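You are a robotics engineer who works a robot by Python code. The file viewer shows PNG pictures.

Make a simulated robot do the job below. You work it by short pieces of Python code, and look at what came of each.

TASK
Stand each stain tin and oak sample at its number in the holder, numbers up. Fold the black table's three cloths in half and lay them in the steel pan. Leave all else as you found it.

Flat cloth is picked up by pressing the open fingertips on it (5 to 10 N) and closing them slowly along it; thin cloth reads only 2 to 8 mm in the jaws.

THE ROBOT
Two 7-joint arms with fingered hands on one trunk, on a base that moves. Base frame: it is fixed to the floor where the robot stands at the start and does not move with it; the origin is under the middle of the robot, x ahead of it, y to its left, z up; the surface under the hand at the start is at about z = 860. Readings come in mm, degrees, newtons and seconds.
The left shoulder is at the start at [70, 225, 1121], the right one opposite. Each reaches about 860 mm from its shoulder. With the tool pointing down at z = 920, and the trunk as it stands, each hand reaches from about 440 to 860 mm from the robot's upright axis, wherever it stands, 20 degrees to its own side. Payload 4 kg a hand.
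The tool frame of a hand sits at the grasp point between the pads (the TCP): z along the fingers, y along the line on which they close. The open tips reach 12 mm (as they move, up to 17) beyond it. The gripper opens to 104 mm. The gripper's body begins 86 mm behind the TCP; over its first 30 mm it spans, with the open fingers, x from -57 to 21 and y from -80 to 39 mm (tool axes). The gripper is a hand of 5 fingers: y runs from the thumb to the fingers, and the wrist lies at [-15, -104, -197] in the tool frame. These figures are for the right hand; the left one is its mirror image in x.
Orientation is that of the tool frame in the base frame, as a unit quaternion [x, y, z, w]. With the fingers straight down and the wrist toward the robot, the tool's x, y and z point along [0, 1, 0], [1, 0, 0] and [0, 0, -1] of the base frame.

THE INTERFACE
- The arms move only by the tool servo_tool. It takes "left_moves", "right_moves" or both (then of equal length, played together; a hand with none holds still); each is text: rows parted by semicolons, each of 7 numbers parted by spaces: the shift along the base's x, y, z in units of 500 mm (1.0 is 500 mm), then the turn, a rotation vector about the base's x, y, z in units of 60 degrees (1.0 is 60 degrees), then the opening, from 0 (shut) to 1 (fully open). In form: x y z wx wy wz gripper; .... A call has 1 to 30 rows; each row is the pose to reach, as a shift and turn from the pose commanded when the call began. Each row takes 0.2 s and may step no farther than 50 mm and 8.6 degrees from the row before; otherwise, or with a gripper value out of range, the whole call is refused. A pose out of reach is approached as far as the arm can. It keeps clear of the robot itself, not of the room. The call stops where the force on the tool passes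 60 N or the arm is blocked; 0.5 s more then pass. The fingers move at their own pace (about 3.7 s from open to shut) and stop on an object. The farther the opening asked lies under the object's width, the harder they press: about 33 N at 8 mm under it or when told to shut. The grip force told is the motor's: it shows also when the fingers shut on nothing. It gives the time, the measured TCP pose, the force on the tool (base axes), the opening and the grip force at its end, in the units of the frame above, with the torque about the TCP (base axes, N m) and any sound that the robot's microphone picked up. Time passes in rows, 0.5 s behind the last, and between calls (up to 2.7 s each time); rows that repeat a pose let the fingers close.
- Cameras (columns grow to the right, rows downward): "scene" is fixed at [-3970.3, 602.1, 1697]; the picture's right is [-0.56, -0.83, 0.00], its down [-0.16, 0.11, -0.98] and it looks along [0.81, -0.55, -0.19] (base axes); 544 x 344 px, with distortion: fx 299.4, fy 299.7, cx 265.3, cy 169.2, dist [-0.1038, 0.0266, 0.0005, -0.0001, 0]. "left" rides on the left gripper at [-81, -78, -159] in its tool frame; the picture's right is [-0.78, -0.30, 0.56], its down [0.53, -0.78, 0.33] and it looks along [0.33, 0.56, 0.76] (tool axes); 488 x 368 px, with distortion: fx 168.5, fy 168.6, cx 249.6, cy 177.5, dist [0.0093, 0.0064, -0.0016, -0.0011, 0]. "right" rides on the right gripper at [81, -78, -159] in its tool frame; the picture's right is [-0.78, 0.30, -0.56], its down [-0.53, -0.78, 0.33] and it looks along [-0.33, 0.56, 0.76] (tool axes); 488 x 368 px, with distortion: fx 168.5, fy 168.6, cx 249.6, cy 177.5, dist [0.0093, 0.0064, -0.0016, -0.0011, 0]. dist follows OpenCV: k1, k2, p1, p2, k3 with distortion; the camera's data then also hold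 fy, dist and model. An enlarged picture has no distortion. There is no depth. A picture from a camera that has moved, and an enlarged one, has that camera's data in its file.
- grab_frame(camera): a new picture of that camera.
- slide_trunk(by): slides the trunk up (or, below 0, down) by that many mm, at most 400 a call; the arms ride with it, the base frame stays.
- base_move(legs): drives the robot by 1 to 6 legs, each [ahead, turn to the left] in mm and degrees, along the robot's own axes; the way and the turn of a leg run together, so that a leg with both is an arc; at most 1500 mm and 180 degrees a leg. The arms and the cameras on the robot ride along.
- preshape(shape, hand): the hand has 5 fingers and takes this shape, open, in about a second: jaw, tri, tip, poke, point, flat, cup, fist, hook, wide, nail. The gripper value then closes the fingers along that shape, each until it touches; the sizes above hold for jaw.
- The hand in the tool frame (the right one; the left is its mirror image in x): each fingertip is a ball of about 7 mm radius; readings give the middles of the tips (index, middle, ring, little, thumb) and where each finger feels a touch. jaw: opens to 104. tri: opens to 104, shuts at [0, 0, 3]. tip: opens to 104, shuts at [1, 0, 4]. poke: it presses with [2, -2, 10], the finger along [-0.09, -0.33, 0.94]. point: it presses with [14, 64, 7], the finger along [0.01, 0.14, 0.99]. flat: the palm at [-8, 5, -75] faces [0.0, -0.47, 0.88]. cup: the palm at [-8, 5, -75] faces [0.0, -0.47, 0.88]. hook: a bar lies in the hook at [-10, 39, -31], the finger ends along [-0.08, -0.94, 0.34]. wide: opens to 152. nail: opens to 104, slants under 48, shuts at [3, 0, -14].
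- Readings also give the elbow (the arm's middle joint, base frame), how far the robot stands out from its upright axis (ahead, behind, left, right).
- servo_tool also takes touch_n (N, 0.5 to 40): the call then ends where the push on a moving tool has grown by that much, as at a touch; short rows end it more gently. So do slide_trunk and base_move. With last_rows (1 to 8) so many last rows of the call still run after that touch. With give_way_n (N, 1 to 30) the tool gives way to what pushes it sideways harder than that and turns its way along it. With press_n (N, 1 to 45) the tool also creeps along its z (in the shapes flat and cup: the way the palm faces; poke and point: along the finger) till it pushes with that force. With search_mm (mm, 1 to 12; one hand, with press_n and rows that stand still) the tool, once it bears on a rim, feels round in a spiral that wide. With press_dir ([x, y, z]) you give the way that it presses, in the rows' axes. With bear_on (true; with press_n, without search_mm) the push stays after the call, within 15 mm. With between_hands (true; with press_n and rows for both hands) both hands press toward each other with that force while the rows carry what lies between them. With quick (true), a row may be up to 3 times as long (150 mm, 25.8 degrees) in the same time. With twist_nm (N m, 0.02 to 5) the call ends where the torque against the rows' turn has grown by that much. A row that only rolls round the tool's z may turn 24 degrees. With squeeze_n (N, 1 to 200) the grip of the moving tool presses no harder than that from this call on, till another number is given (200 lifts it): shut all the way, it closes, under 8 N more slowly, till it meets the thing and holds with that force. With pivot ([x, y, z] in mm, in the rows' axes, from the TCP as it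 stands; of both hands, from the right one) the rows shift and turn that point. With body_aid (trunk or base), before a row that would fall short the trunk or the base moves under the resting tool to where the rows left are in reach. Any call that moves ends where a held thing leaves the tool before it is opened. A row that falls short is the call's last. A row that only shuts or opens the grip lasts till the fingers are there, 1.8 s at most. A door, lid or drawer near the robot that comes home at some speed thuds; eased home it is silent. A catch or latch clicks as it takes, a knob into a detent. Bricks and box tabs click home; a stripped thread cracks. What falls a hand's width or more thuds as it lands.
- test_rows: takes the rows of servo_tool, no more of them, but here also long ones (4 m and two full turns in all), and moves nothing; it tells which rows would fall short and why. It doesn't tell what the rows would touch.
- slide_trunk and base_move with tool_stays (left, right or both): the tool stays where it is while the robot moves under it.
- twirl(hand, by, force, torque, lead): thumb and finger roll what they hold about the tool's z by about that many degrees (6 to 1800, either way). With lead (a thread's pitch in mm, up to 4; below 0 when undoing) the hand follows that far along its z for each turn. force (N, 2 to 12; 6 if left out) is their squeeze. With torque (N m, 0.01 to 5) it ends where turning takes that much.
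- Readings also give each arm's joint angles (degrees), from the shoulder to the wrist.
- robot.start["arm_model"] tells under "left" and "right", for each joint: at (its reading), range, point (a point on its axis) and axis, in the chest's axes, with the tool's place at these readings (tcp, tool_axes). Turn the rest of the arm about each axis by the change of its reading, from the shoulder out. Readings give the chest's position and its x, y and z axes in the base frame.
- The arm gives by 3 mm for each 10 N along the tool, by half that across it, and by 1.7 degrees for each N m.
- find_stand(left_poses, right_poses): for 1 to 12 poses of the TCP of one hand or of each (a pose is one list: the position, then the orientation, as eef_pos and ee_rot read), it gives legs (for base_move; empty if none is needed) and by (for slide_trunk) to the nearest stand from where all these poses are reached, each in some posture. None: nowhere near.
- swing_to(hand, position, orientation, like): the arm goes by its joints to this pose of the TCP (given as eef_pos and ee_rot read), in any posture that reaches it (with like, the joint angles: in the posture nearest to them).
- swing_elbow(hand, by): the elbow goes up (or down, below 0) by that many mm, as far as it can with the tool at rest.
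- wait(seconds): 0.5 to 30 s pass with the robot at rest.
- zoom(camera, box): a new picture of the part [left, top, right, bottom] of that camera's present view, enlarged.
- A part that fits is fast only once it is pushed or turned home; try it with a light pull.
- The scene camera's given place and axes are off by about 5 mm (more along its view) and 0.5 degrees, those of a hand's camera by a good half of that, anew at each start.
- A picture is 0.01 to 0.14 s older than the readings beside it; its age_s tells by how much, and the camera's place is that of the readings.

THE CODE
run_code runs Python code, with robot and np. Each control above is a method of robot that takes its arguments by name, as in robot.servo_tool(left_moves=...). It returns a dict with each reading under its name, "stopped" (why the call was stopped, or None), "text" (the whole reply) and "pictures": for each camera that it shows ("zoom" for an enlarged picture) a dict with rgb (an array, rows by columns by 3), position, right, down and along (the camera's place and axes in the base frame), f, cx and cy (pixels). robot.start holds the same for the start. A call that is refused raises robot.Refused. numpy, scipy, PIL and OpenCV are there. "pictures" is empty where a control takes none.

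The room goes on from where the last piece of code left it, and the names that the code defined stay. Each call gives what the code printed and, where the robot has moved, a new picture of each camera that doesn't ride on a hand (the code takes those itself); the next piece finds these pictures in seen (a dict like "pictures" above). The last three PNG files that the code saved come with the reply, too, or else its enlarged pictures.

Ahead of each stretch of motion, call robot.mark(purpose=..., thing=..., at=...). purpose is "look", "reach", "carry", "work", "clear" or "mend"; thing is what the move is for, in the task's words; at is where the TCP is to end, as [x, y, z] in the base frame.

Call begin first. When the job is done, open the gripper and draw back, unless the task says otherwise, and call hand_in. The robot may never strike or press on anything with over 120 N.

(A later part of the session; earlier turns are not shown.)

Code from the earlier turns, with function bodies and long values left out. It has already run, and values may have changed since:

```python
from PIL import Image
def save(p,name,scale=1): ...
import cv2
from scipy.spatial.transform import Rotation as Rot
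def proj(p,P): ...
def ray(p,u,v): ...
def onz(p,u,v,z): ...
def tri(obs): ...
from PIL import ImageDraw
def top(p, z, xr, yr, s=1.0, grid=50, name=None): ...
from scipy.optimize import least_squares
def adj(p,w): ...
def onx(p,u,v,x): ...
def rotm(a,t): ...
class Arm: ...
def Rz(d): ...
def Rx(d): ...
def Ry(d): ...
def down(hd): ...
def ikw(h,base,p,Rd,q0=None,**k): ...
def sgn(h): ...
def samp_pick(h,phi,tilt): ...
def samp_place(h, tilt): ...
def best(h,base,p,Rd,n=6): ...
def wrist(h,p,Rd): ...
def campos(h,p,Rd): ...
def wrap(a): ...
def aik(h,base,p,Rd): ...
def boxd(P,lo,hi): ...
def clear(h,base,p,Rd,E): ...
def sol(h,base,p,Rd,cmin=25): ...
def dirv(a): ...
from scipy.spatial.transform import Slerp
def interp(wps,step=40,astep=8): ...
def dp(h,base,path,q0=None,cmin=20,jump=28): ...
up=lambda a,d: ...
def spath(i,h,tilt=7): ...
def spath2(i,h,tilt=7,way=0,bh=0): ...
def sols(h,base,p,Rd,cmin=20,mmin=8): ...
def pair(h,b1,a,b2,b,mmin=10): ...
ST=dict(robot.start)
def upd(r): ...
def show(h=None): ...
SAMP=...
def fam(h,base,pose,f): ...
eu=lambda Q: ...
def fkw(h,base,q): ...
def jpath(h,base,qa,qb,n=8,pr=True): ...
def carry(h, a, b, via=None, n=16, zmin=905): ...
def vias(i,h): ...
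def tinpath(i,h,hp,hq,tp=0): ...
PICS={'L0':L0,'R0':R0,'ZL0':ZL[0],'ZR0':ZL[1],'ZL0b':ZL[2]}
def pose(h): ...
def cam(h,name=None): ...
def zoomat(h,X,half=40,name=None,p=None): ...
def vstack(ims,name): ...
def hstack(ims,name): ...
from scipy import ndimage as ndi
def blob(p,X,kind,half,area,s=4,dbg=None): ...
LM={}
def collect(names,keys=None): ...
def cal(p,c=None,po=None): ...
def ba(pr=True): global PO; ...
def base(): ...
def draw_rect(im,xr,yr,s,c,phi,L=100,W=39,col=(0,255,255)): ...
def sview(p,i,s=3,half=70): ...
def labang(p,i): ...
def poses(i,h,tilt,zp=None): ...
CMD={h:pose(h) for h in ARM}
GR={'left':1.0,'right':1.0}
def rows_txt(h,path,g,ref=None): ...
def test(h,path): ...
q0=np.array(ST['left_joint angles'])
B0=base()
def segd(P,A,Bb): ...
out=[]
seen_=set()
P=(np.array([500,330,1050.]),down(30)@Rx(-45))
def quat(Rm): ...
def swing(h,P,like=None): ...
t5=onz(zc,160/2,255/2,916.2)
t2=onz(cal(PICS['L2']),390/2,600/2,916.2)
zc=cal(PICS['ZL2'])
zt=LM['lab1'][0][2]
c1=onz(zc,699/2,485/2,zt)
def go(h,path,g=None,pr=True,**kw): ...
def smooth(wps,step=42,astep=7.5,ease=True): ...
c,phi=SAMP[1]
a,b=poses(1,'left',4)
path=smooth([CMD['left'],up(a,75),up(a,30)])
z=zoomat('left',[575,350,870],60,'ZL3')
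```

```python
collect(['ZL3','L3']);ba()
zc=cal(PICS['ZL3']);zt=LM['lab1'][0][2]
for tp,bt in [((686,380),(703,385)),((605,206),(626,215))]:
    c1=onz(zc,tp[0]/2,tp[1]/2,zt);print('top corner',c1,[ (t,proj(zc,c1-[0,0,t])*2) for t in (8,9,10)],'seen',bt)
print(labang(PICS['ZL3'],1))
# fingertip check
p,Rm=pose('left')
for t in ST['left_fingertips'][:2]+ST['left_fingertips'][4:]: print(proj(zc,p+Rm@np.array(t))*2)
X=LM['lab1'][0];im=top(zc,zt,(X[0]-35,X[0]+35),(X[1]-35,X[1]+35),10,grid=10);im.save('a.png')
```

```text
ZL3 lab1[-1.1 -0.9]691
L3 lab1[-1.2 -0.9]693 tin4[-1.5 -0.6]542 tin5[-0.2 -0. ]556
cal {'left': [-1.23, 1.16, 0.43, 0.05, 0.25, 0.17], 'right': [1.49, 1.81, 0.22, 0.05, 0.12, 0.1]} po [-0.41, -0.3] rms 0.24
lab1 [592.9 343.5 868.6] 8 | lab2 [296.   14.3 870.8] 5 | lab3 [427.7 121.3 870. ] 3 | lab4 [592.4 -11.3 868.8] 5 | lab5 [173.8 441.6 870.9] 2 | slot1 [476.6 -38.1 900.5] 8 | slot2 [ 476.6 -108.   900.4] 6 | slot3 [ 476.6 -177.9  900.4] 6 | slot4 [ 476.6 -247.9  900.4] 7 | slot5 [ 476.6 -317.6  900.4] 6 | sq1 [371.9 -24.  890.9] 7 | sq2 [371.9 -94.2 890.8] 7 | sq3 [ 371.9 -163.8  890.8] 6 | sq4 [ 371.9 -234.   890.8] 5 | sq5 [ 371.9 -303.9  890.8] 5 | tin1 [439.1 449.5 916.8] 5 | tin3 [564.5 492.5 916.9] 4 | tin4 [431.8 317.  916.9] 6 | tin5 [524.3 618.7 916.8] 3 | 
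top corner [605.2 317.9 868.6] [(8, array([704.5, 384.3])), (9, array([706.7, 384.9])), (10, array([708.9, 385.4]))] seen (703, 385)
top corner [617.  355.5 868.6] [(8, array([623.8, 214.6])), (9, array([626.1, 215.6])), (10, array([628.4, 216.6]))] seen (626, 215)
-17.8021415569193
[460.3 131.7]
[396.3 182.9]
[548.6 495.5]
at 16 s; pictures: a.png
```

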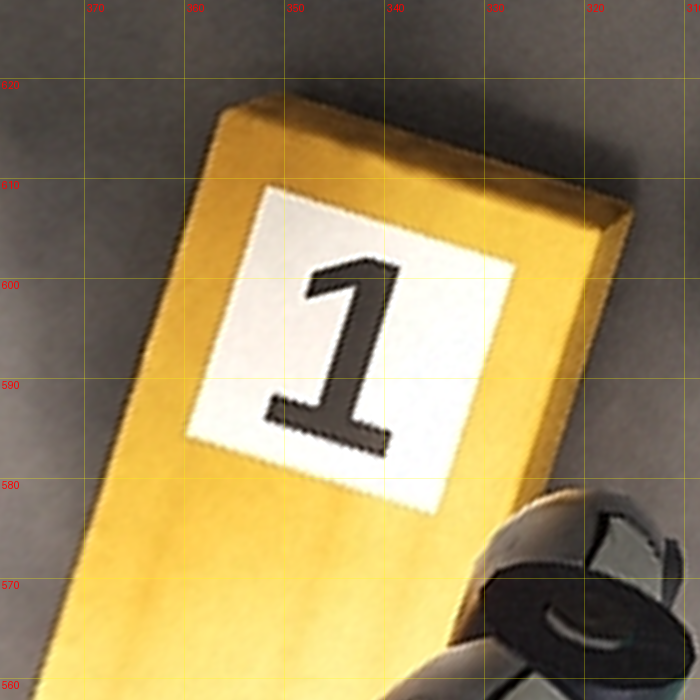

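```python
SAMP[1]=(LM['lab1'][0][:2]-31*dirv(-17.7)[:2],-17.7)
a,b=poses(1,'left',4);a[0][2]=870.8
r=go('left',[up(a,18),up(a,8),up(a,2),a],0.5);print(ST['left_fingertips']);print(r['text'])
z=zoomat('left',[585,348,868],45);save(z,'z.png',2)
```

```text
left pos [593.4, 343.3, 871.9] F [-0.2, -0.1, 2.9] gap 51.3 gf 0.1 q [29.6, 26.9, 45.0, 47.8, 138.9, 80.8, -103.1] elb [252.0, 254.0, 1107.0]
t 17.2 base [-193.1, 195.6, -52.1] chest [-191.3, 192.5, 1350.1] stopped None
['left_touch: [[-13.7, 34.9, 12.5], -, -, -, -]', "left joints allow a turn about the tool's z of: [50.0, -20.0]"]
[[-8.5, 33.4, 4.5], [9.5, 32.7, 4.4], [24.4, -6.8, -55.2], [36.2, -7.5, -62.3], [-0.1, -33.0, 3.0]]
time: 17.2
left_eef_pos: [593.4, 343.3, 871.9]
left_ee_rot: [0.152, 0.988, 0.006, -0.033]
left_wrist_force: [-0.2, -0.1, 2.9]
left_moment: [-0.05, -0.2, 0.3]
left_finger_gap: 51.3
left_finger_force: 0.1
left_shape: tri
left_fingertips: [[-8.5, 33.4, 4.5], [9.5, 32.7, 4.4], [24.4, -6.8, -55.2], [36.2, -7.5, -62.3], [-0.1, -33.0, 3.0]]
left_touch: [[-13.7, 34.9, 12.5], -, -, -, -]
left_joint angles: [29.6, 26.9, 45.0, 47.8, 138.9, 80.8, -103.1]
left_elbow: [252.0, 254.0, 1107.0]
right_eef_pos: [86.6, -149.7, 1333.6]
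right_ee_rot: [0.946, 0.325, -0.001, -0.001]
right_wrist_force: [-1.2, -0.4, -0.8]
right_moment: [-0.06, -0.32, 0.12]
right_finger_gap: 103.7
right_finger_force: 0.1
right_shape: jaw
right_fingertips: [[6.4, 57.8, 3.5], [-11.4, 58.6, 4.2], [-28.1, 58.4, 0.5], [-42.5, 57.1, -19.7], [0.3, -58.7, 2.0]]
right_joint angles: [118.2, 19.3, -83.9, 112.4, -96.4, 96.1, -87.7]
right_elbow: [-225.0, -276.0, 1502.0]
left joints allow a turn about the tool's z of: [50.0, -20.0]
trunk travel left (down, up): [-845.0, 95.0]
robot x, y, heading: [-193.1, 195.6, -52.1]
stands out: [520.0, 270.0, 770.0, 380.0]
chest position: [-191.3, 192.5, 1350.1]
chest axes: [[0.615, -0.7885, 0.0], [0.7885, 0.615, 0.0002], [-0.0002, -0.0001, 1.0]]
at 17 s; pictures: scene, z.png
```

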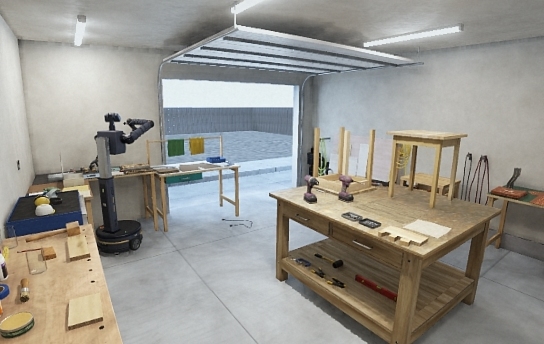

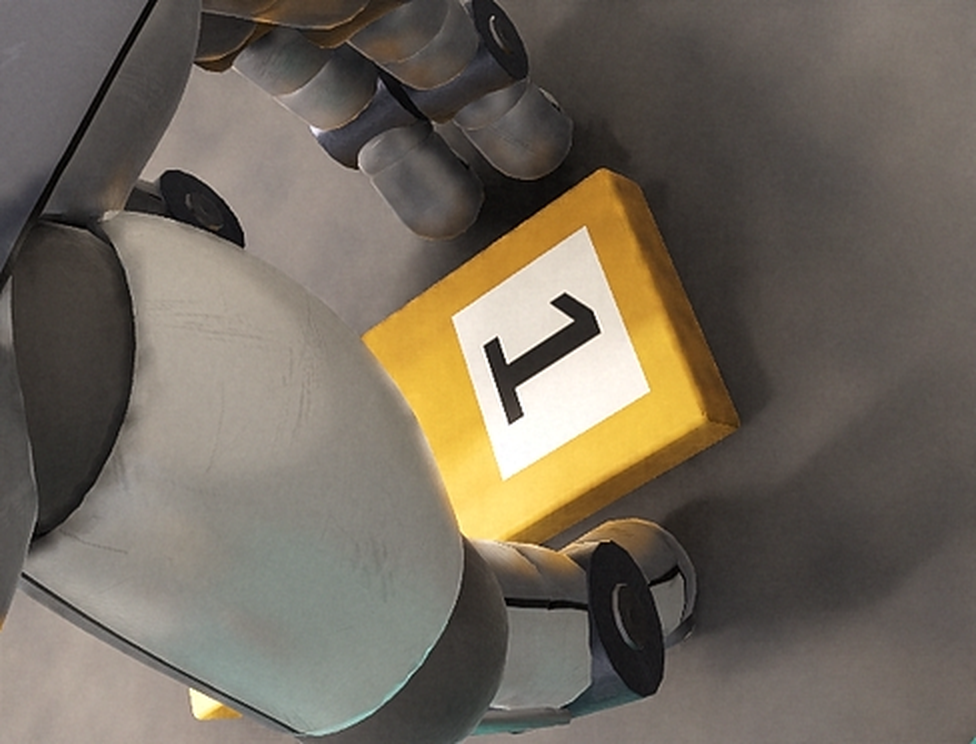

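```python
r=go('left',[a,a],0.2,squeeze_n=14);print(ST['left_fingertips'])
z=zoomat('left',[585,348,868],45);save(z,'z.png',2)
```

```text
left pos [593.4, 343.6, 871.8] F [0.7, 1.2, 3.0] gap 36.7 gf 14.0 q [29.6, 26.9, 44.9, 47.8, 138.8, 80.8, -103.1] elb [252.0, 254.0, 1107.0]
t 18.7 base [-193.1, 195.6, -52.1] chest [-191.1, 192.7, 1350.1] stopped None
['left_touch: [[-10.5, 23.1, 5.7], [7.8, 20.1, 4.3], -, -, [-1.5, -19.1, 2.7]]', "left joints allow a turn about the tool's z of: [50.0, -20.0]"]
[[-10.1, 26.4, 3.9], [10.0, 25.1, 3.4], [23.7, -6.9, -61.7], [35.8, -7.8, -67.4], [-1.4, -24.1, 1.9]]
at 19 s; pictures: scene, z.png
```

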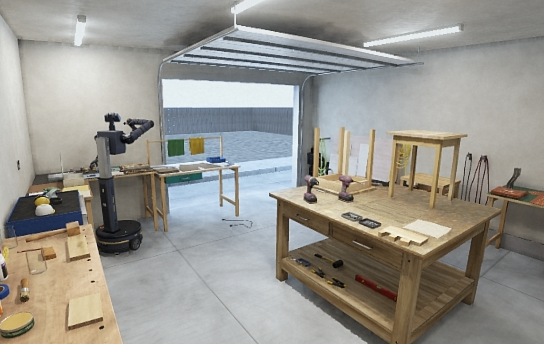

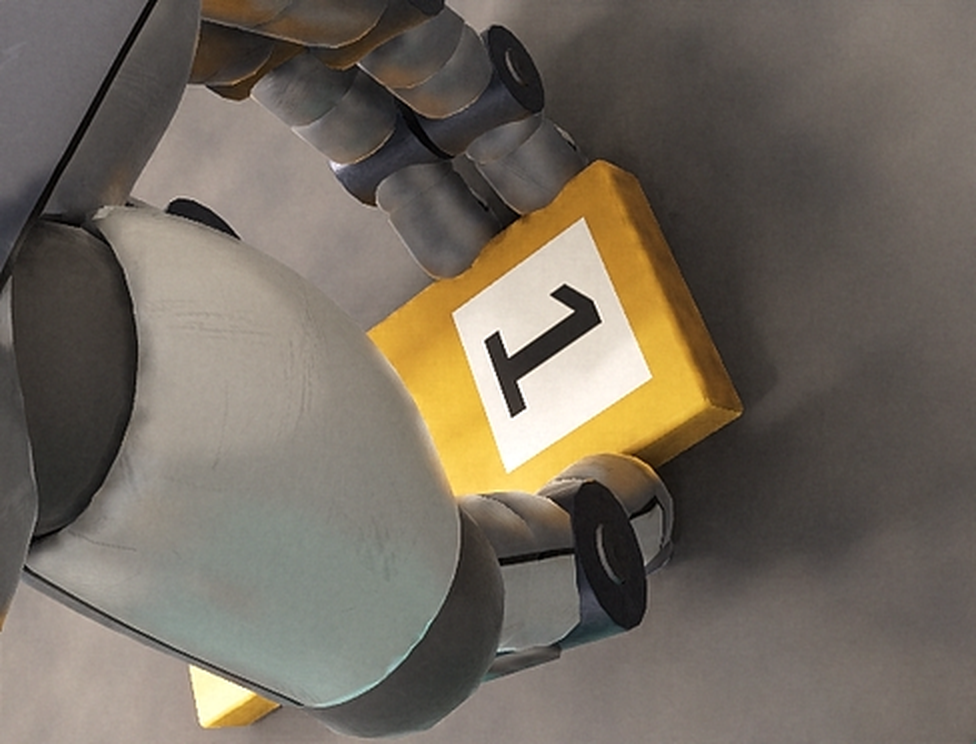

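```python
robot.mark(purpose='carry',thing='oak sample 1',at=[474,-38,952])
r=go('left',[up(a,8),up(a,22),up(a,35)]);print(ST['left_fingertips'])
z=zoomat('left',[575,350,903],55,'H1');save(z,'z.png',2)
```

```text
left pos [593.4, 343.6, 905.5] F [0.3, 0.7, -1.1] gap 35.4 gf 13.7 q [29.5, 26.2, 45.5, 55.1, 138.9, 85.9, -107.7] elb [249.0, 251.0, 1105.0]
t 19.9 base [-193.1, 195.6, -52.2] chest [-190.5, 192.7, 1350.0] stopped None
['left_touch: [[-9.9, 20.2, 3.9], [8.4, 19.6, 3.8], -, -, [-0.2, -19.8, 3.5]]', "left joints allow a turn about the tool's z of: [50.0, -30.0]"]
[[-9.1, 24.8, 3.8], [10.0, 25.1, 3.4], [24.9, -4.4, -66.2], [37.0, -5.8, -70.2], [-0.1, -24.9, 3.1]]
at 20 s; pictures: scene, z.png
```

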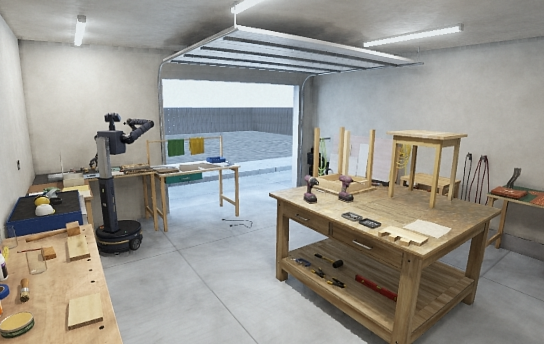

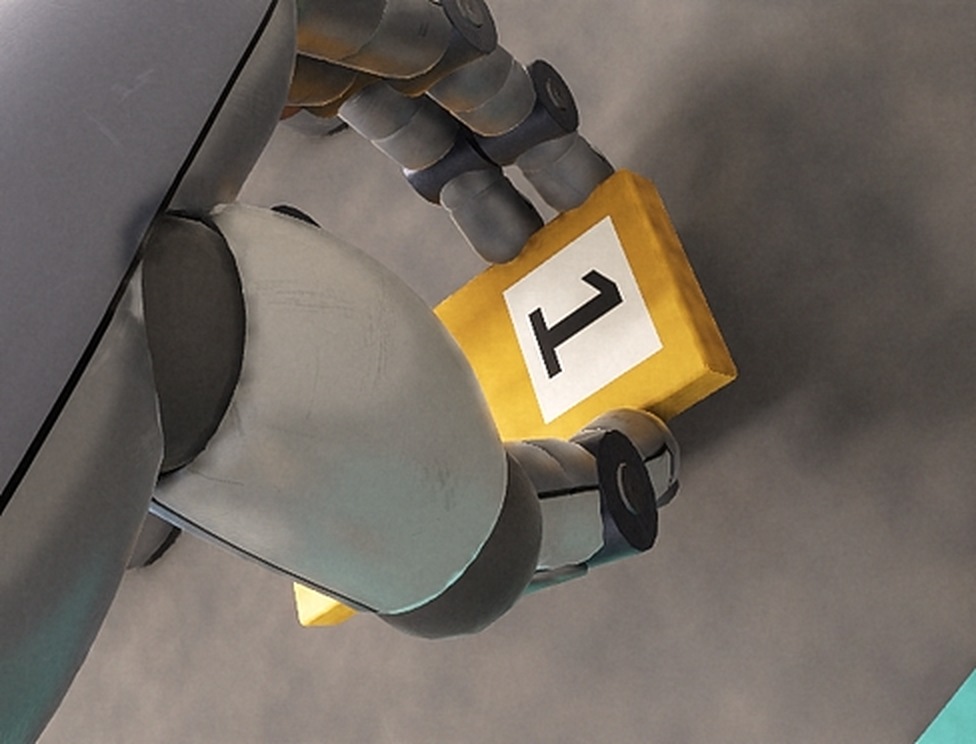

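```python
SW,STH,SU1,SU0,LH=19.6,8.2,19.4,-80.6,13.15
def edge_obs(p,A,Bp,n=12,rng_=4.0,t0=0.12,t1=0.88,chan=None):
    """find the strongest edge near projected segment A-B; returns list of (t, uv, strength)"""
    im=ndi.gaussian_filter(p['rgb'].astype(float),(0.7,0.7,0));out=[]
    ua,ub=proj(p,A),proj(p,Bp);d=(ub-ua)/np.linalg.norm(ub-ua);nr=np.array([-d[1],d[0]])
    for t in np.linspace(t0,t1,n):
        c=proj(p,A+(Bp-A)*t);s=np.arange(-rng_,rng_+.01,0.25);P=c+s[:,None]*nr
        if P.min()<0 or P[:,0].max()>im.shape[1]-1 or P[:,1].max()>im.shape[0]-1: continue
        pr=np.stack([ndi.map_coordinates(im[...,k],[P[:,1],P[:,0]],order=1) for k in range(3)],1)
        g=np.linalg.norm(np.gradient(pr,axis=0),axis=1);g=ndi.gaussian_filter1d(g,2);k=g.argmax()
        if 1<k<len(s)-2:
            dk=0.5*(g[k-1]-g[k+1])/(g[k-1]-2*g[k]+g[k+1]);out.append((t,c+(s[k]+dk*.25)*nr,g[k]))
    return out
def sq_edges(): 
    C=[np.array([a*LH,b*LH,0.]) for a,b in((1,1),(1,-1),(-1,-1),(-1,1))];return [(C[k],C[(k+1)%4]) for k in range(4)]
def fit_sample(pics,T0,pts=(),edges=None,pr=True):
    """T0=(pos,R) world pose guess (R columns u,v,n); pts: (pic,model point,(u,v))"""
    X0,Ra=T0;x=np.zeros(6)
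    T=lambda x:(X0+x[:3],Rot.from_rotvec(np.radians(x[3:])).as_matrix()@Ra)
    for it,rg in enumerate((10,5,3)):
        X,Rm=T(x);ob=[]
        for p in pics:
            for e in sq_edges()+(edges or []):
                kw={} if len(e)==2 else dict(t0=e[2],t1=e[3])
                for t,uv,g in edge_obs(p,X+Rm@e[0],X+Rm@e[1],rng_=rg,**kw): ob.append((p,e[0],e[1],uv))
        def f(x):
            X,Rm=T(x);r=[]
            for p,A,Bp,uv in ob:
                ua,ub=proj(p,np.array([X+Rm@A,X+Rm@Bp]));d=(ub-ua)/np.linalg.norm(ub-ua);r.append(((uv-ua)[0]*d[1]-(uv-ua)[1]*d[0])/0.7)
            for p,M,uv in pts: r+=list((proj(p,X+Rm@np.array(M))-uv)/0.4)
            return np.r_[r,x[:3]/2,x[3:]/4]
        res=least_squares(f,x,loss='soft_l1');x=res.x
    if pr: print('fit d',x.round(2).tolist(),'rms',np.sqrt(np.mean(res.fun**2)).round(2))
    return T(x)
def overlay(p,T,name,extra=(),sc=2):
    im=Image.fromarray(p['rgb']).resize((p['rgb'].shape[1]*sc,p['rgb'].shape[0]*sc),Image.LANCZOS);d=ImageDraw.Draw(im);segs=[]
    if T is not None:
        X,Rm=T;C=[(SU1,SW),(SU1,-SW),(SU0,-SW),(SU0,SW)]
        for k in range(4):
            for n in (0,-STH): segs.append((X+Rm@np.r_[C[k],n],X+Rm@np.r_[C[(k+1)%4],n]))
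            segs.append((X+Rm@np.r_[C[k],0],X+Rm@np.r_[C[k],-STH]))
        segs+=[(X+Rm@A,X+Rm@Bp) for A,Bp in sq_edges()]
    for col,ss in(((0,255,255),segs),((255,0,255),extra)):
        for A,Bp in ss:
            uv=(proj(p,np.array([A,Bp]))+.5)*sc-.5
            if np.isfinite(uv).all(): d.line([tuple(uv[0]),tuple(uv[1])],fill=col)
    if name: im.save(name)
    return im
def sample_world(i):
    c,phi=SAMP[i];return LM[f'lab{i}'][0].copy(),Rz(phi)
X,Rm=sample_world(1);T0=(X+[0,0,33.7],Rm)
hp=cal(PICS['H1'])
T=fit_sample([hp],T0,edges=[(np.array([SU1,SW,-STH]),np.array([SU1,-SW,-STH]),.1,.9)])
overlay(hp,T,'a.png')
zb=cal(zoomat('left',T[0]+T[1]@np.array([SU0,-SW,0]),28,'H1b'));overlay(zb,T,'b.png')
```

```text
fit d [0.85, 0.28, 0.4, -2.28, -1.05, 1.23] rms 0.33
at 20 s; pictures: a.png, b.png
```

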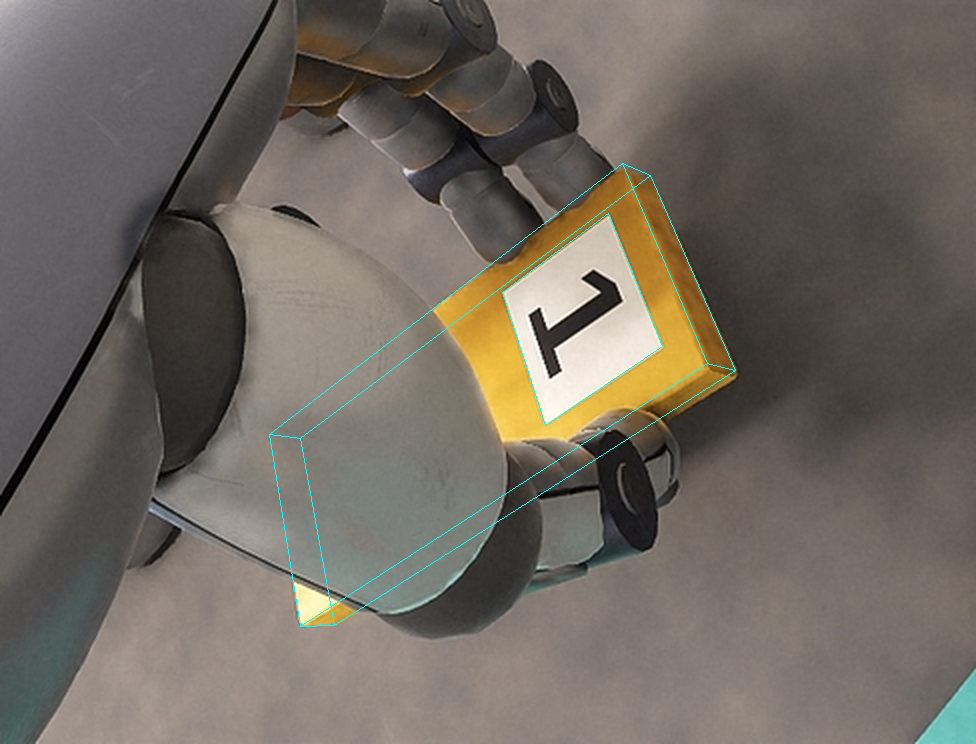

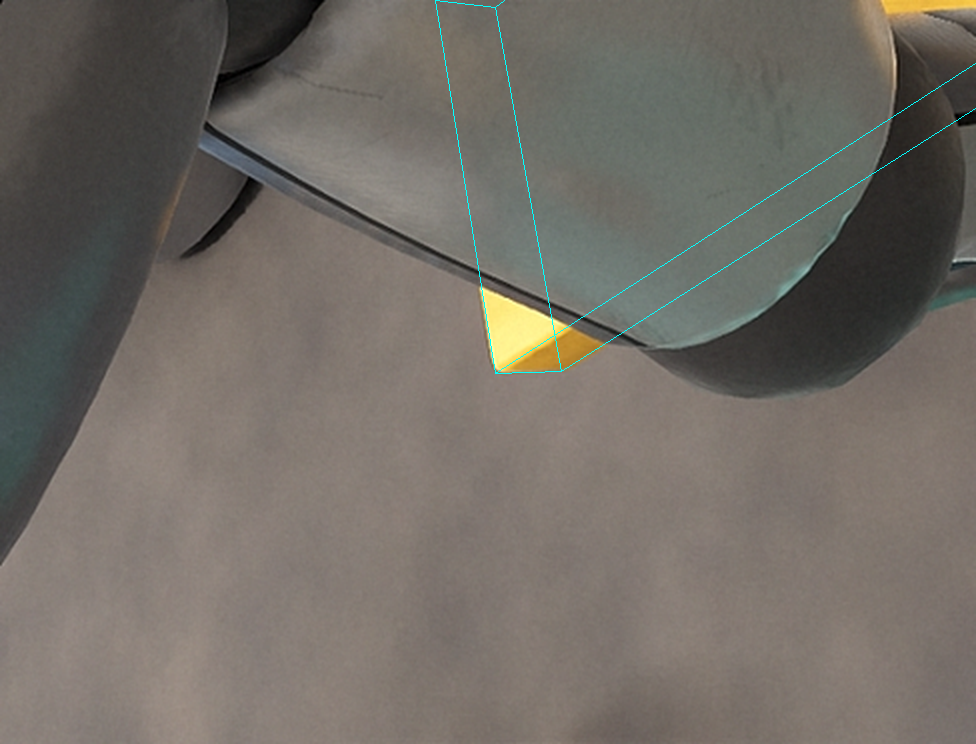

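```python
def inhand(h,T):
    p,Rm=pose(h);return Rm.T@(T[0]-p),Rm.T@T[1]
def tool_for(G,T):
    Rm=T[1]@G[1].T;return T[0]-Rm@G[0],Rm
RS=Ry(-90)
def slot_T(i,above,dxy=(0,0)):
    s=LM[f'slot{i}'][0];return np.array([s[0]-STH/2+dxy[0],s[1]+dxy[1],s[2]+above-SU0]),RS
G=inhand('left',T);print(G[0],Rot.from_matrix(G[1]).as_euler('xyz',degrees=True))
def carry2(h,start,goal,G,via=None,zmin=925,n=40):
    Rs=[start[1]]+([via] if via is not None else [])+[goal[1]]
    ang=np.r_[0,np.cumsum([Rot.from_matrix(y@x.T).magnitude() for x,y in zip(Rs[:-1],Rs[1:])])]
    sl=Slerp(ang/ang[-1],Rot.from_matrix(np.array(Rs)));out=[]
    C=np.array([G[0]+G[1]@[SU0,v,w] for v in(-SW,SW) for w in (0,-STH)])
    z0=start[0][2]+(C@start[1].T)[:,2].min()
    for s in np.linspace(0,1,n+1):
        p=start[0]+(goal[0]+[0,0,14]-start[0])*s;Rm=sl(s).as_matrix()
        p[2]=max(p[2],min(zmin,z0+s*220)-(C@Rm.T)[:,2].min());out.append((p,Rm))
    return out+[goal]
goal=tool_for(G,slot_T(1,10))
path=smooth(carry2('left',CMD['left'],goal,G),astep=7);print(len(path),test('left',path))
for p,Rm in path[::2]: print(p,p+Rm@(G[0]+G[1]@[SU0,0,0]),campos('left',p,Rm),wrist('left',p,Rm))
```

```text
[-0.5  0.3  2.8] [178.1   5.6 178.9]
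15 every row is in reach
[587.5 326.8 920.5] [510.9 349.1 910.1] [ 642.   226.5 1078.4] [ 542.5  229.  1116.6]
[569.5 271.  960.8] [496.5 290.  932.9] [ 590.9  177.  1130. ] [ 485.3  176.3 1145. ]
[551.5 215.3 976.6] [485.9 230.6 932.6] [ 537.8  126.4 1149.3] [ 431.6  121.9 1140.6]
[533.5 159.5 989.6] [478.9 171.1 931.7] [ 484.7   74.4 1157.8] [ 383.3   65.4 1126. ]
[515.5 103.8 999.2] [474.8 111.7 930.3] [ 433.4   21.  1155.1] [ 342.     7.1 1101.9]
[ 497.6   48.  1004.9] [473.   52.6 928.4] [ 385.6  -34.1 1141.4] [ 308.9  -53.  1069.7]
[ 479.6   -7.8 1006.4] [472.5  -6.1 926.2] [ 342.8  -90.9 1117.3] [ 284.7 -114.6 1031.1]
[469.7 -38.5 990.9] [472.5 -38.1 910.5] [ 321.9 -122.9 1085.6] [ 275.3 -149.1  993.3]
at 20 s; pictures: scene
```

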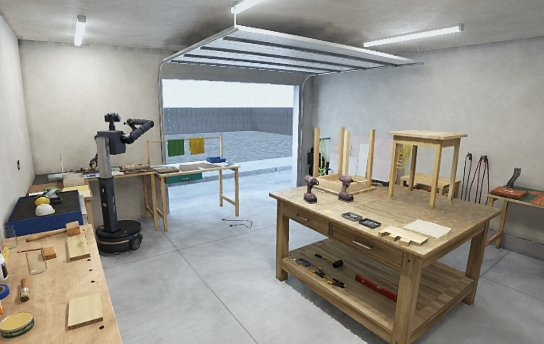

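```python
r=go('left',path)
def slot_segs(i,dz=0):
    s=LM[f'slot{i}'][0];C=[s+[a*6,b*21,dz] for a,b in((1,1),(1,-1),(-1,-1),(-1,1))];return [(C[k],C[(k+1)%4]) for k in range(4)]
def held(h,G): p,Rm=pose(h);return p+Rm@G[0],Rm@G[1]
TOPE=[(np.array([SU1,SW,-STH]),np.array([SU1,-SW,-STH]),.1,.9)]
T=held('left',G)
cam('left','L4');z1=zoomat('left',T[0],40,'H2');z2=zoomat('left',LM['slot1'][0]+[0,-40,0],50,'ZL4')
T=fit_sample([cal(z1)],T,edges=TOPE);G=inhand('left',T)
ex=sum([slot_segs(i) for i in range(1,6)],[])
overlay(cal(PICS['L4']),T,'a.png',ex);overlay(cal(z2),T,'b.png',ex)
z3=zoomat('right',LM['slot1'][0],35,'ZR4');overlay(cal(z3),T,'c.png',ex)
```

```text
left pos [470.6, -38.4, 991.5] F [2.5, -1.7, 1.5] gap 34.3 gf 14.3 q [32.7, -1.6, -13.2, 44.6, 102.2, 100.5, 10.1] elb [138.0, 114.0, 1083.0]
t 23.4 base [-193.1, 195.6, -52.1] chest [-190.7, 193.0, 1350.3] stopped None
['left_touch: [[-8.3, 19.2, 4.3], [9.1, 19.9, 4.6], -, -, [-0.8, -19.4, 2.7]]', "left joints allow a turn about the tool's z of: [190.0, -110.0]"]
fit d [9.53, 5.5, -5.99, 2.93, -6.23, 8.65] rms 0.94
at 23 s; pictures: scene, a.png, b.png, c.png
```

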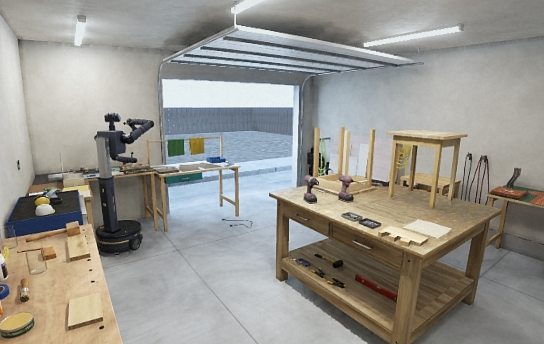

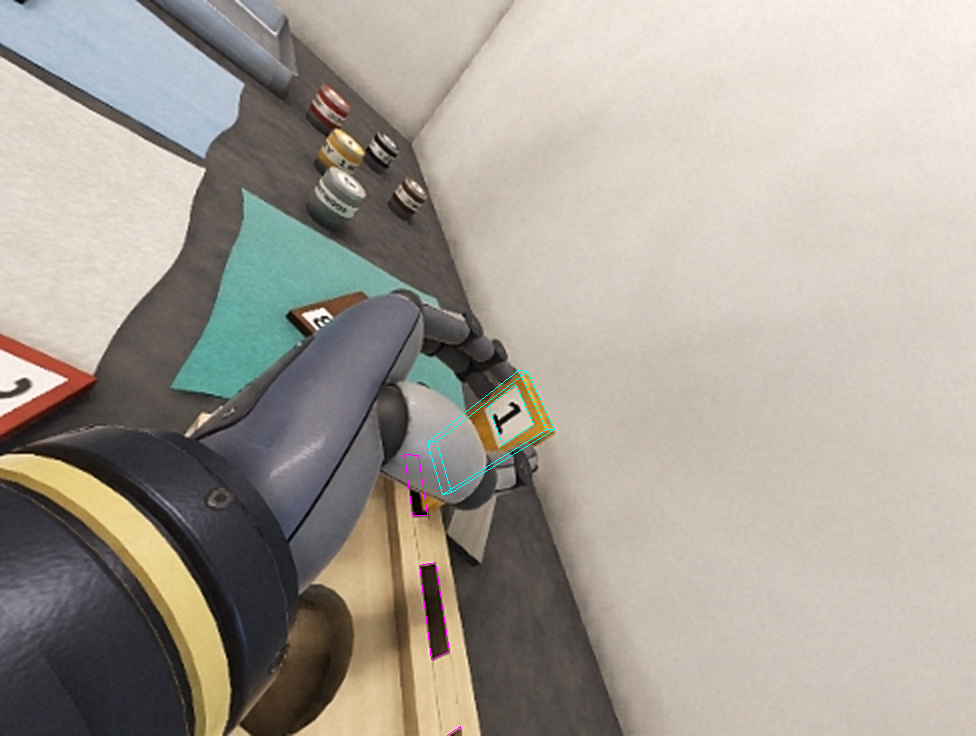

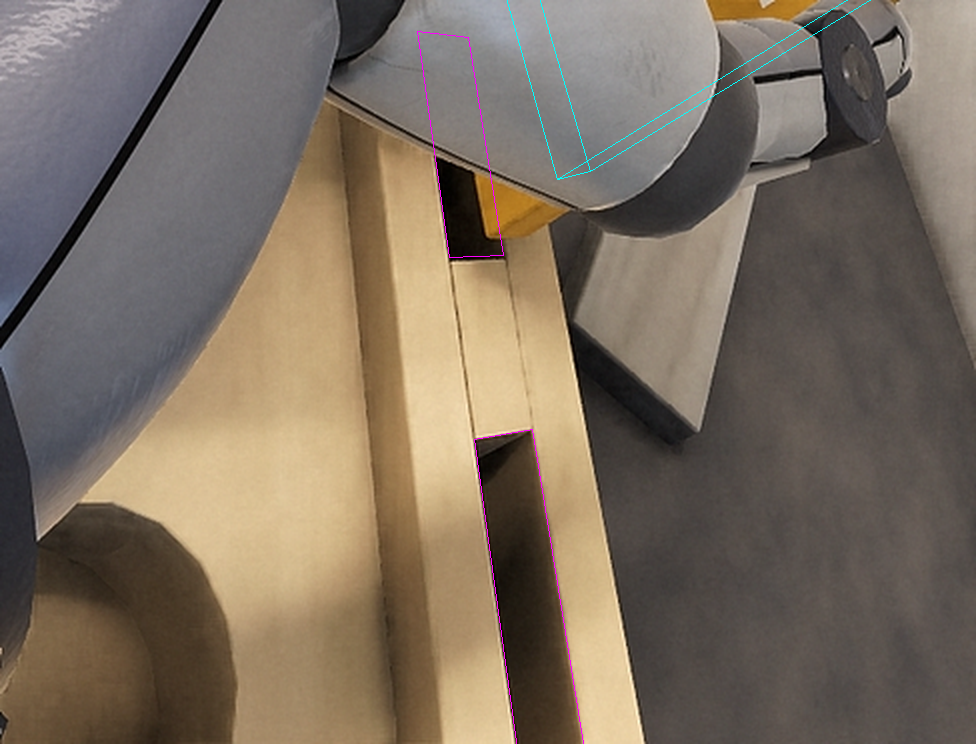

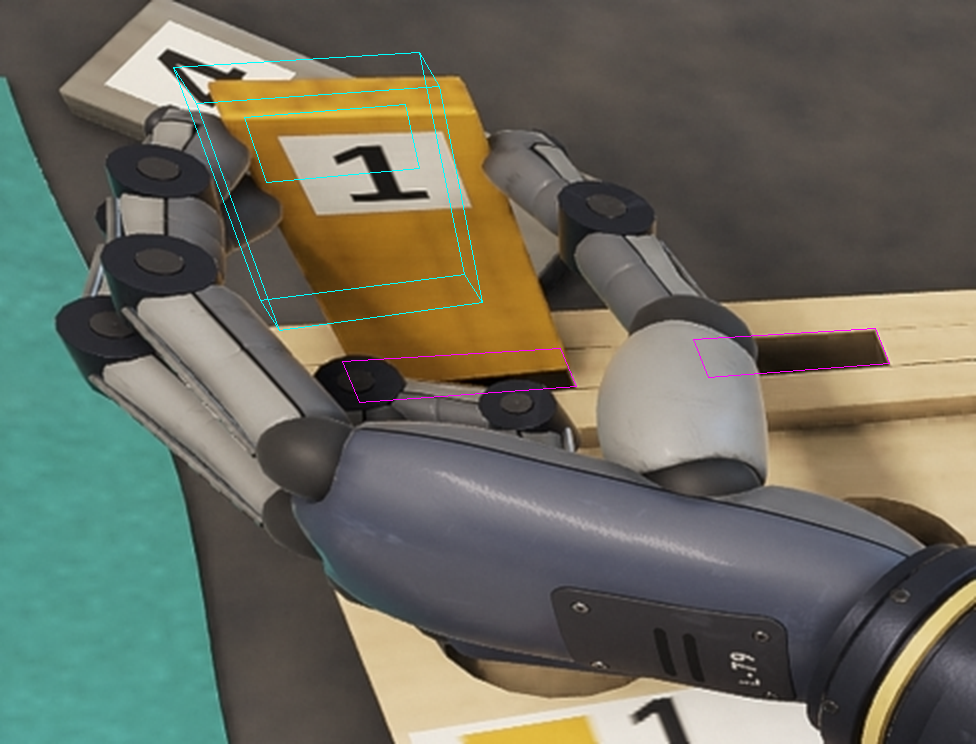

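```python
def label_corners(p,T):
    """corners of the white label nearest to the predicted one, matched to the model order"""
    X,Rm=T;M=np.array([[a*LH,b*LH,0.] for a,b in((1,1),(1,-1),(-1,-1),(-1,1))]);uv=proj(p,X+M@Rm.T)
    im=ndi.gaussian_filter(p['rgb'].astype(float),(0.6,0.6,0));g=im.min(2)
    mk=np.zeros(g.shape,np.uint8);cv2.fillConvexPoly(mk,np.round(uv).astype(np.int32),1);inner=mk>0
    hi=np.percentile(g[inner],70)
    uv2=proj(p,X+1.35*M@Rm.T);mk2=np.zeros(g.shape,np.uint8);cv2.fillConvexPoly(mk2,np.round(uv2).astype(np.int32),1)
    lo=np.percentile(g[(mk2>0)&~inner],35)
    m=ndi.binary_opening(ndi.binary_fill_holes(g>(lo+hi)/2),iterations=2);lab,n=ndi.label(m)
    k=np.bincount(lab[inner&m]).argmax();cn=max(cv2.findContours((lab==k).astype(np.uint8),cv2.RETR_EXTERNAL,cv2.CHAIN_APPROX_NONE)[0],key=len)
    for e in np.linspace(1,20,40):
        ap=cv2.approxPolyDP(cv2.convexHull(cn),e,True)[:,0]
        if len(ap)<=4:break
    c0=ap.mean(0)-uv.mean(0)
    return [(p,M[k],ap[np.linalg.norm(ap-c0-uv[k],axis=1).argmin()].astype(float)) for k in range(4)]
def fit_pts(T0,pts,sp=2,sr=4):
    X0,Ra=T0;T=lambda x:(X0+x[:3],Rot.from_rotvec(np.radians(x[3:])).as_matrix()@Ra)
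    def f(x):
        X,Rm=T(x);return np.r_[np.concatenate([(proj(p,X+Rm@np.array(M))-uv)/1.5 for p,M,uv in pts]),x[:3]/sp,x[3:]/sr]
    res=least_squares(f,np.zeros(6),loss='soft_l1');return T(res.x)
def fit2(pics,T0,pts=(),edges=None):
    T1=fit_pts(T0,sum([label_corners(p,T0) for p in pics],[])+list(pts))
    X0,Ra=T1;x=np.zeros(6);T=lambda x:(X0+x[:3],Rot.from_rotvec(np.radians(x[3:])).as_matrix()@Ra)
    for rg in (4,3):
        X,Rm=T(x);ob=[]
        for p in pics:
            for e in sq_edges(): ob+=[(p,e[0],e[1],uv) for t,uv,g in edge_obs(p,X+Rm@e[0],X+Rm@e[1],rng_=rg)]
        for p,A,Bp,t0,t1 in edges or []: ob+=[(p,A,Bp,uv) for t,uv,g in edge_obs(p,X+Rm@A,X+Rm@Bp,rng_=rg+2,t0=t0,t1=t1)]
        def f(x):
            X,Rm=T(x);r=[]
            for p,A,Bp,uv in ob:
                ua,ub=proj(p,np.array([X+Rm@A,X+Rm@Bp]));d=(ub-ua)/np.linalg.norm(ub-ua);r.append(((uv-ua)[0]*d[1]-(uv-ua)[1]*d[0])/1.0)
            for p,M,uv in pts: r+=list((proj(p,X+Rm@np.array(M))-uv)/0.5)
            return np.r_[r,(X-T0[0])/2,np.degrees(Rot.from_matrix(Rm@T0[1].T).as_rotvec())/4]
        res=least_squares(f,x,loss='soft_l1');x=res.x
    X,Rm=T(x);print('fit d',(X-T0[0]).round(2).tolist(),np.degrees(Rot.from_matrix(Rm@T0[1].T).as_rotvec()).round(2).tolist(),'rms',np.sqrt(np.mean(res.fun**2)).round(2))
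    return X,Rm
def report(T,i):
    s=LM[f'slot{i}'][0];print('bottom-slot',(T[0]+T[1]@[SU0,0,-STH/2]-s).round(2).tolist(),'rot',np.degrees(Rot.from_matrix(T[1]@RS.T).as_rotvec()).round(1))
T0=(slot_T(1,10)[0]+[0.9,0,0.6],RS)
pl,pb,prr=cal(PICS['H2']),cal(PICS['ZL4']),cal(PICS['ZR4'])
T=fit2([pl],T0);report(T,1)
T=fit2([pl],T0,pts=[(pb,[SU0,-SW,0],np.array([488,235])/2)]);report(T,1)
overlay(pl,T,'a.png',ex);overlay(pb,T,'b.png',ex);overlay(prr,T,'c.png',ex)
```

```text
fit d [0.19, 0.44, -2.04] [-1.08, 1.78, 1.23] rms 0.18
bottom-slot [-1.39, -1.03, 8.48] rot [-1.1  1.8  1.2]
fit d [0.02, 0.34, -1.94] [-1.11, 1.37, 1.22] rms 0.21
bottom-slot [-1.0, -1.15, 8.6] rot [-1.1  1.4  1.2]
at 23 s; pictures: a.png, b.png, c.png
```

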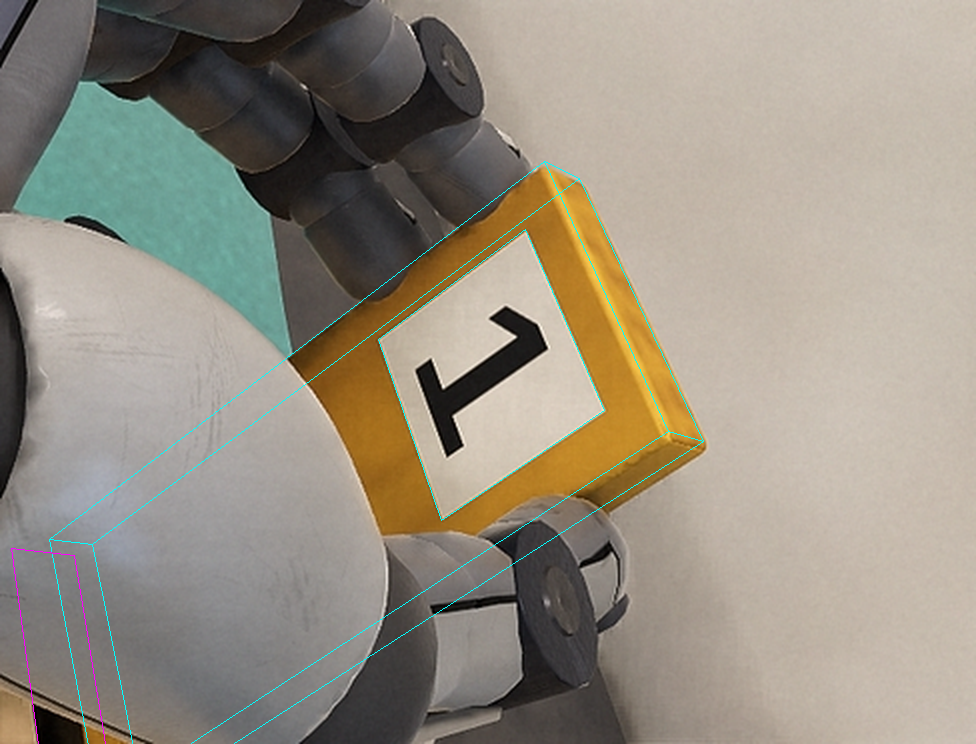

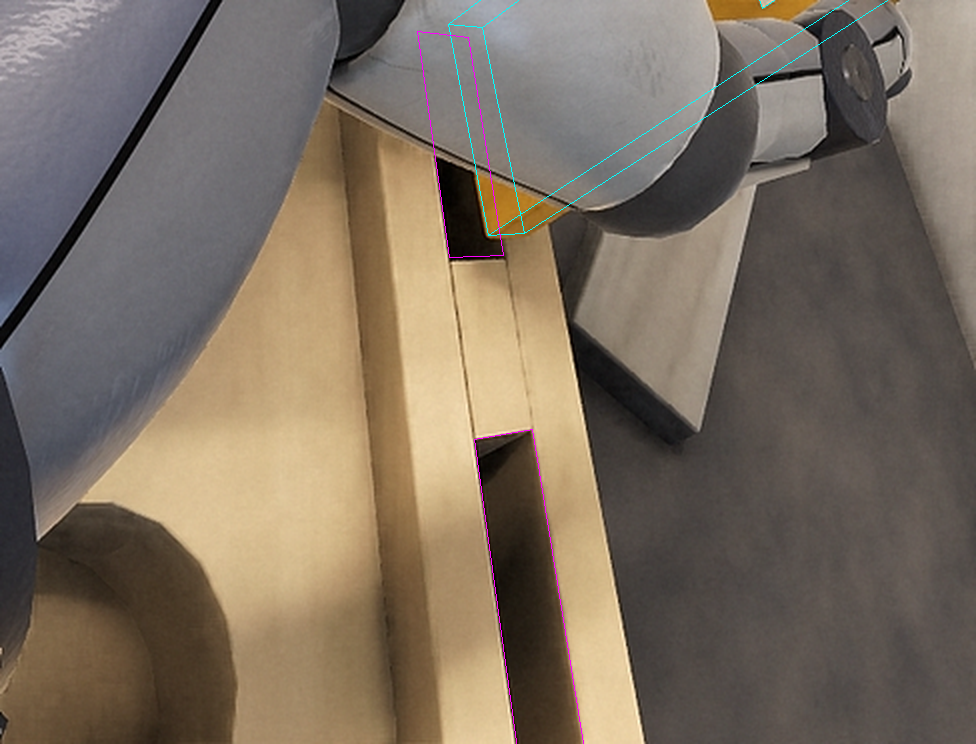

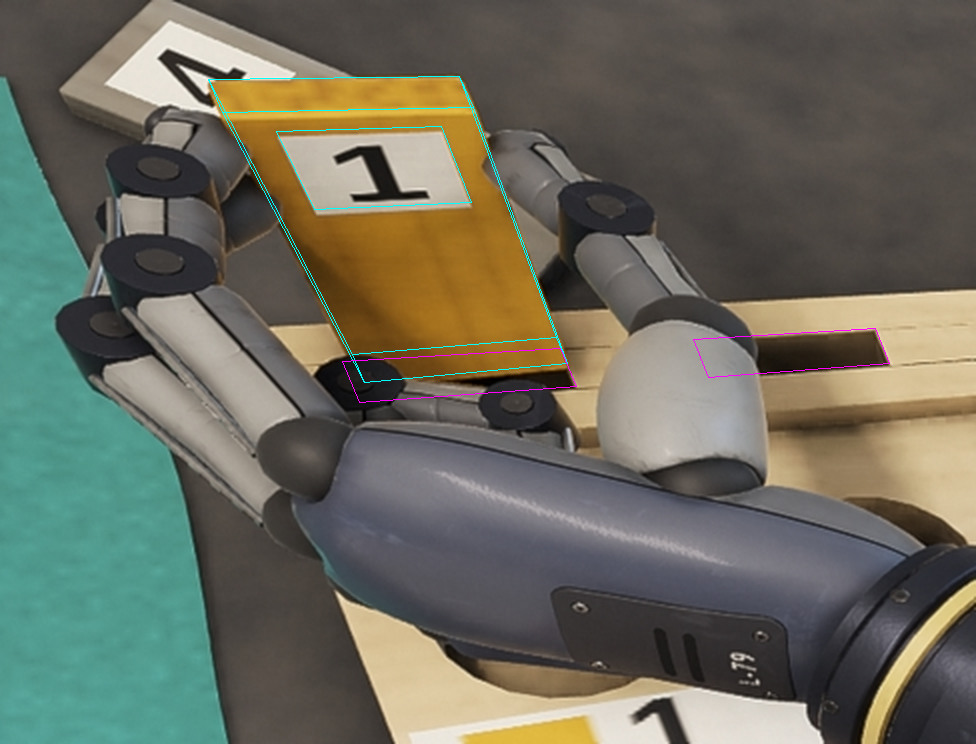

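```python
def insert(h,T,i,dxy=(0,0),depths=(4,1,-1,-3,-6,-11,-17,-23,-27)):
    # move the commanded pose by the same rigid shift that takes the measured sample pose to its goal
    p0,Ra=CMD[h];G_=(Ra.T@(T[0]-p0),Ra.T@T[1])
    path=[tool_for(G_,slot_T(i,d,dxy)) for d in depths]
    return go(h,path,touch_n=6)
G=inhand('left',T)
r=insert('left',T,1,(0.4,-0.6))
T=held('left',G);z1=zoomat('left',T[0],40,'H3');T=fit2([cal(z1)],T);report(T,1)
z3=zoomat('right',LM['slot1'][0],35,'ZR5');overlay(cal(z3),T,'c.png',ex)
```

```text
left pos [469.3, -39.5, 955.0] F [1.6, -2.0, 2.2] gap 34.8 gf 13.7 q [36.6, -2.1, -17.0, 29.6, 105.8, 99.0, 20.8] elb [146.0, 98.0, 1097.0]
t 25.6 base [-193.1, 195.6, -52.1] chest [-190.8, 192.5, 1350.1] stopped None
['left_touch: [[-8.9, 19.9, 3.9], [9.4, 19.4, 3.3], -, -, [0.5, -20.0, 3.2]]', "left joints allow a turn about the tool's z of: [10.0, -200.0]"]
fit d [0.22, 0.22, -0.44] [1.45, -0.36, 0.3] rms 0.09
bottom-slot [0.01, 1.46, -28.18] rot [ 1.4 -0.1  0.2]
at 26 s; pictures: scene, c.png
```

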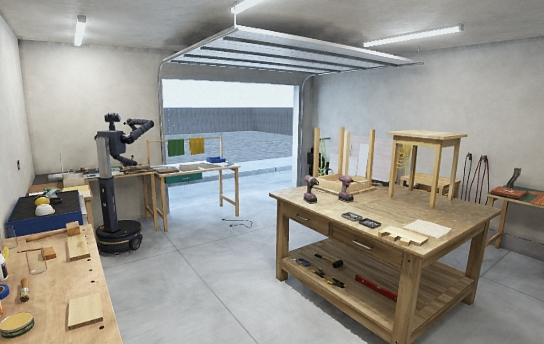

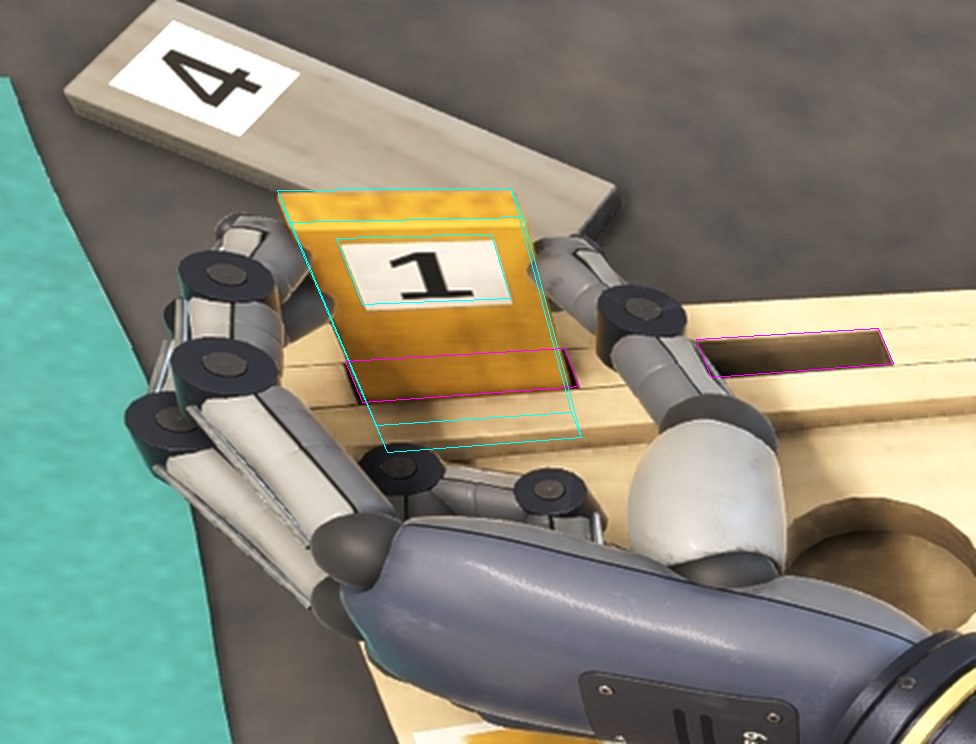

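```python
def release_back(h,back=55,rise=45,g=0.52):
    P0=CMD[h]
    path=[P0,P0,P0]+[(P0[0]+np.array([-back*f,0,rise*f**1.5]),P0[1]) for f in (0.15,0.5,0.85,1)]
    return go(h,path,g)
robot.mark(purpose='clear',thing='oak sample 1',at=[414,-39,1000])
r=release_back('left')
z3=zoomat('right',LM['slot1'][0]+[0,0,20],35);save(z3,'c.png',2)
B0=base();q0=np.array(ST['left_joint angles'])
def c2w(b,p): return Rz(b[2])@np.array([p[0],p[1],0.])+[b[0],b[1],p[2]]
for pc,hd in [((340,170,1040),-20),((340,170,1040),-50),((300,230,1000),-30),((380,150,1080),-40)]:
    P=(c2w(B0,pc),down(B0[2]+hd));Q,E,m=sols('left',B0,*P,mmin=0)
    if not len(Q): print(pc,hd,'none');continue
    k=np.where(Q[:,5]<0,m,-1).argmax();print(pc,hd,m[k].round(),Q[k].round(),'Echest',(Rz(-B0[2])@(E[k]-[B0[0],B0[1],0])).round())
    if pc==(340,170,1040) and hd==-50: _=jpath('left',B0,q0,Q[k],8)
```

```text
left pos [414.1, -39.5, 999.7] F [3.4, -2.4, 3.0] gap 53.7 gf 0.0 q [25.8, -0.9, -22.5, 57.1, 104.2, 108.7, 5.3] elb [118.0, 142.0, 1061.0]
t 28.3 base [-193.1, 195.6, -52.1] chest [-190.9, 192.6, 1349.9] stopped None
["left joints allow a turn about the tool's z of: [190.0, -160.0]"]
(340, 170, 1040) -20 none
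(340, 170, 1040) -50 2.0 [  -5.    3.    8.  142.   36. -111.  -35.] Echest [  63.  244. 1020.]
[ 26.  -1. -22.  57. 104. 109.   5.] tcp [ 414.  -39. 1000.] end [407. -36. 919.] cam [ 262. -122. 1090.] W [ 217. -146.  996.] E [ 118.  142. 1061.] 47
[ 22.  -0. -19.  68.  96.  81.   0.] tcp [ 442. -120. 1042.] end [ 443. -119.  961.] cam [ 265. -125. 1121.] W [ 220. -130. 1025.] E [ 109.  159. 1051.] 45
[ 18.   0. -15.  78.  87.  54.  -5.] tcp [ 426. -190. 1104.] end [ 441. -187. 1024.] cam [ 251. -123. 1157.] W [ 224. -108. 1055.] E [ 100.  177. 1042.] 45
[ 14.   1. -11.  89.  79.  26. -10.] tcp [ 372. -233. 1159.] end [ 406. -228. 1085.] cam [ 223. -112. 1187.] W [ 228.  -78. 1086.] E [  91.  196. 1035.] 45
[ 11.   1.  -7. 100.  70.  -1. -15.] tcp [ 300. -245. 1182.] end [ 353. -241. 1122.] cam [ 187.  -88. 1203.] W [ 230.  -43. 1117.] E [  81.  215. 1029.] 46
[  7.   1.  -4. 110.  62. -28. -20.] tcp [ 232. -226. 1167.] end [ 301. -223. 1125.] cam [ 153.  -52. 1204.] W [ 229.   -3. 1148.] E [  71.  234. 1025.] 49
[  3.   2.   0. 121.  53. -56. -25.] tcp [ 185. -174. 1123.] end [ 263. -176. 1101.] cam [ 126.   -4. 1197.] W [ 222.   39. 1179.] E [  61.  254. 1022.] 51
[ -1.   2.   4. 132.  45. -83. -30.] tcp [ 163.  -87. 1072.] end [ 243.  -97. 1066.] cam [ 107.   56. 1192.] W [ 209.   84. 1208.] E [  51.  273. 1020.] 53
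[  -5.    3.    8.  142.   36. -111.  -35.] tcp [ 152.   29. 1040.] end [ 231.   12. 1040.] cam [  89.  122. 1199.] W [ 188.  128. 1237.] E [  40.  293. 1020.] 55
(300, 230, 1000) -30 none
(380, 150, 1080) -40 3.0 [   7.    8.   -2.  141.   31. -112.  -15.] Echest [ 129.  268. 1028.]
at 28 s; pictures: scene, c.png
```

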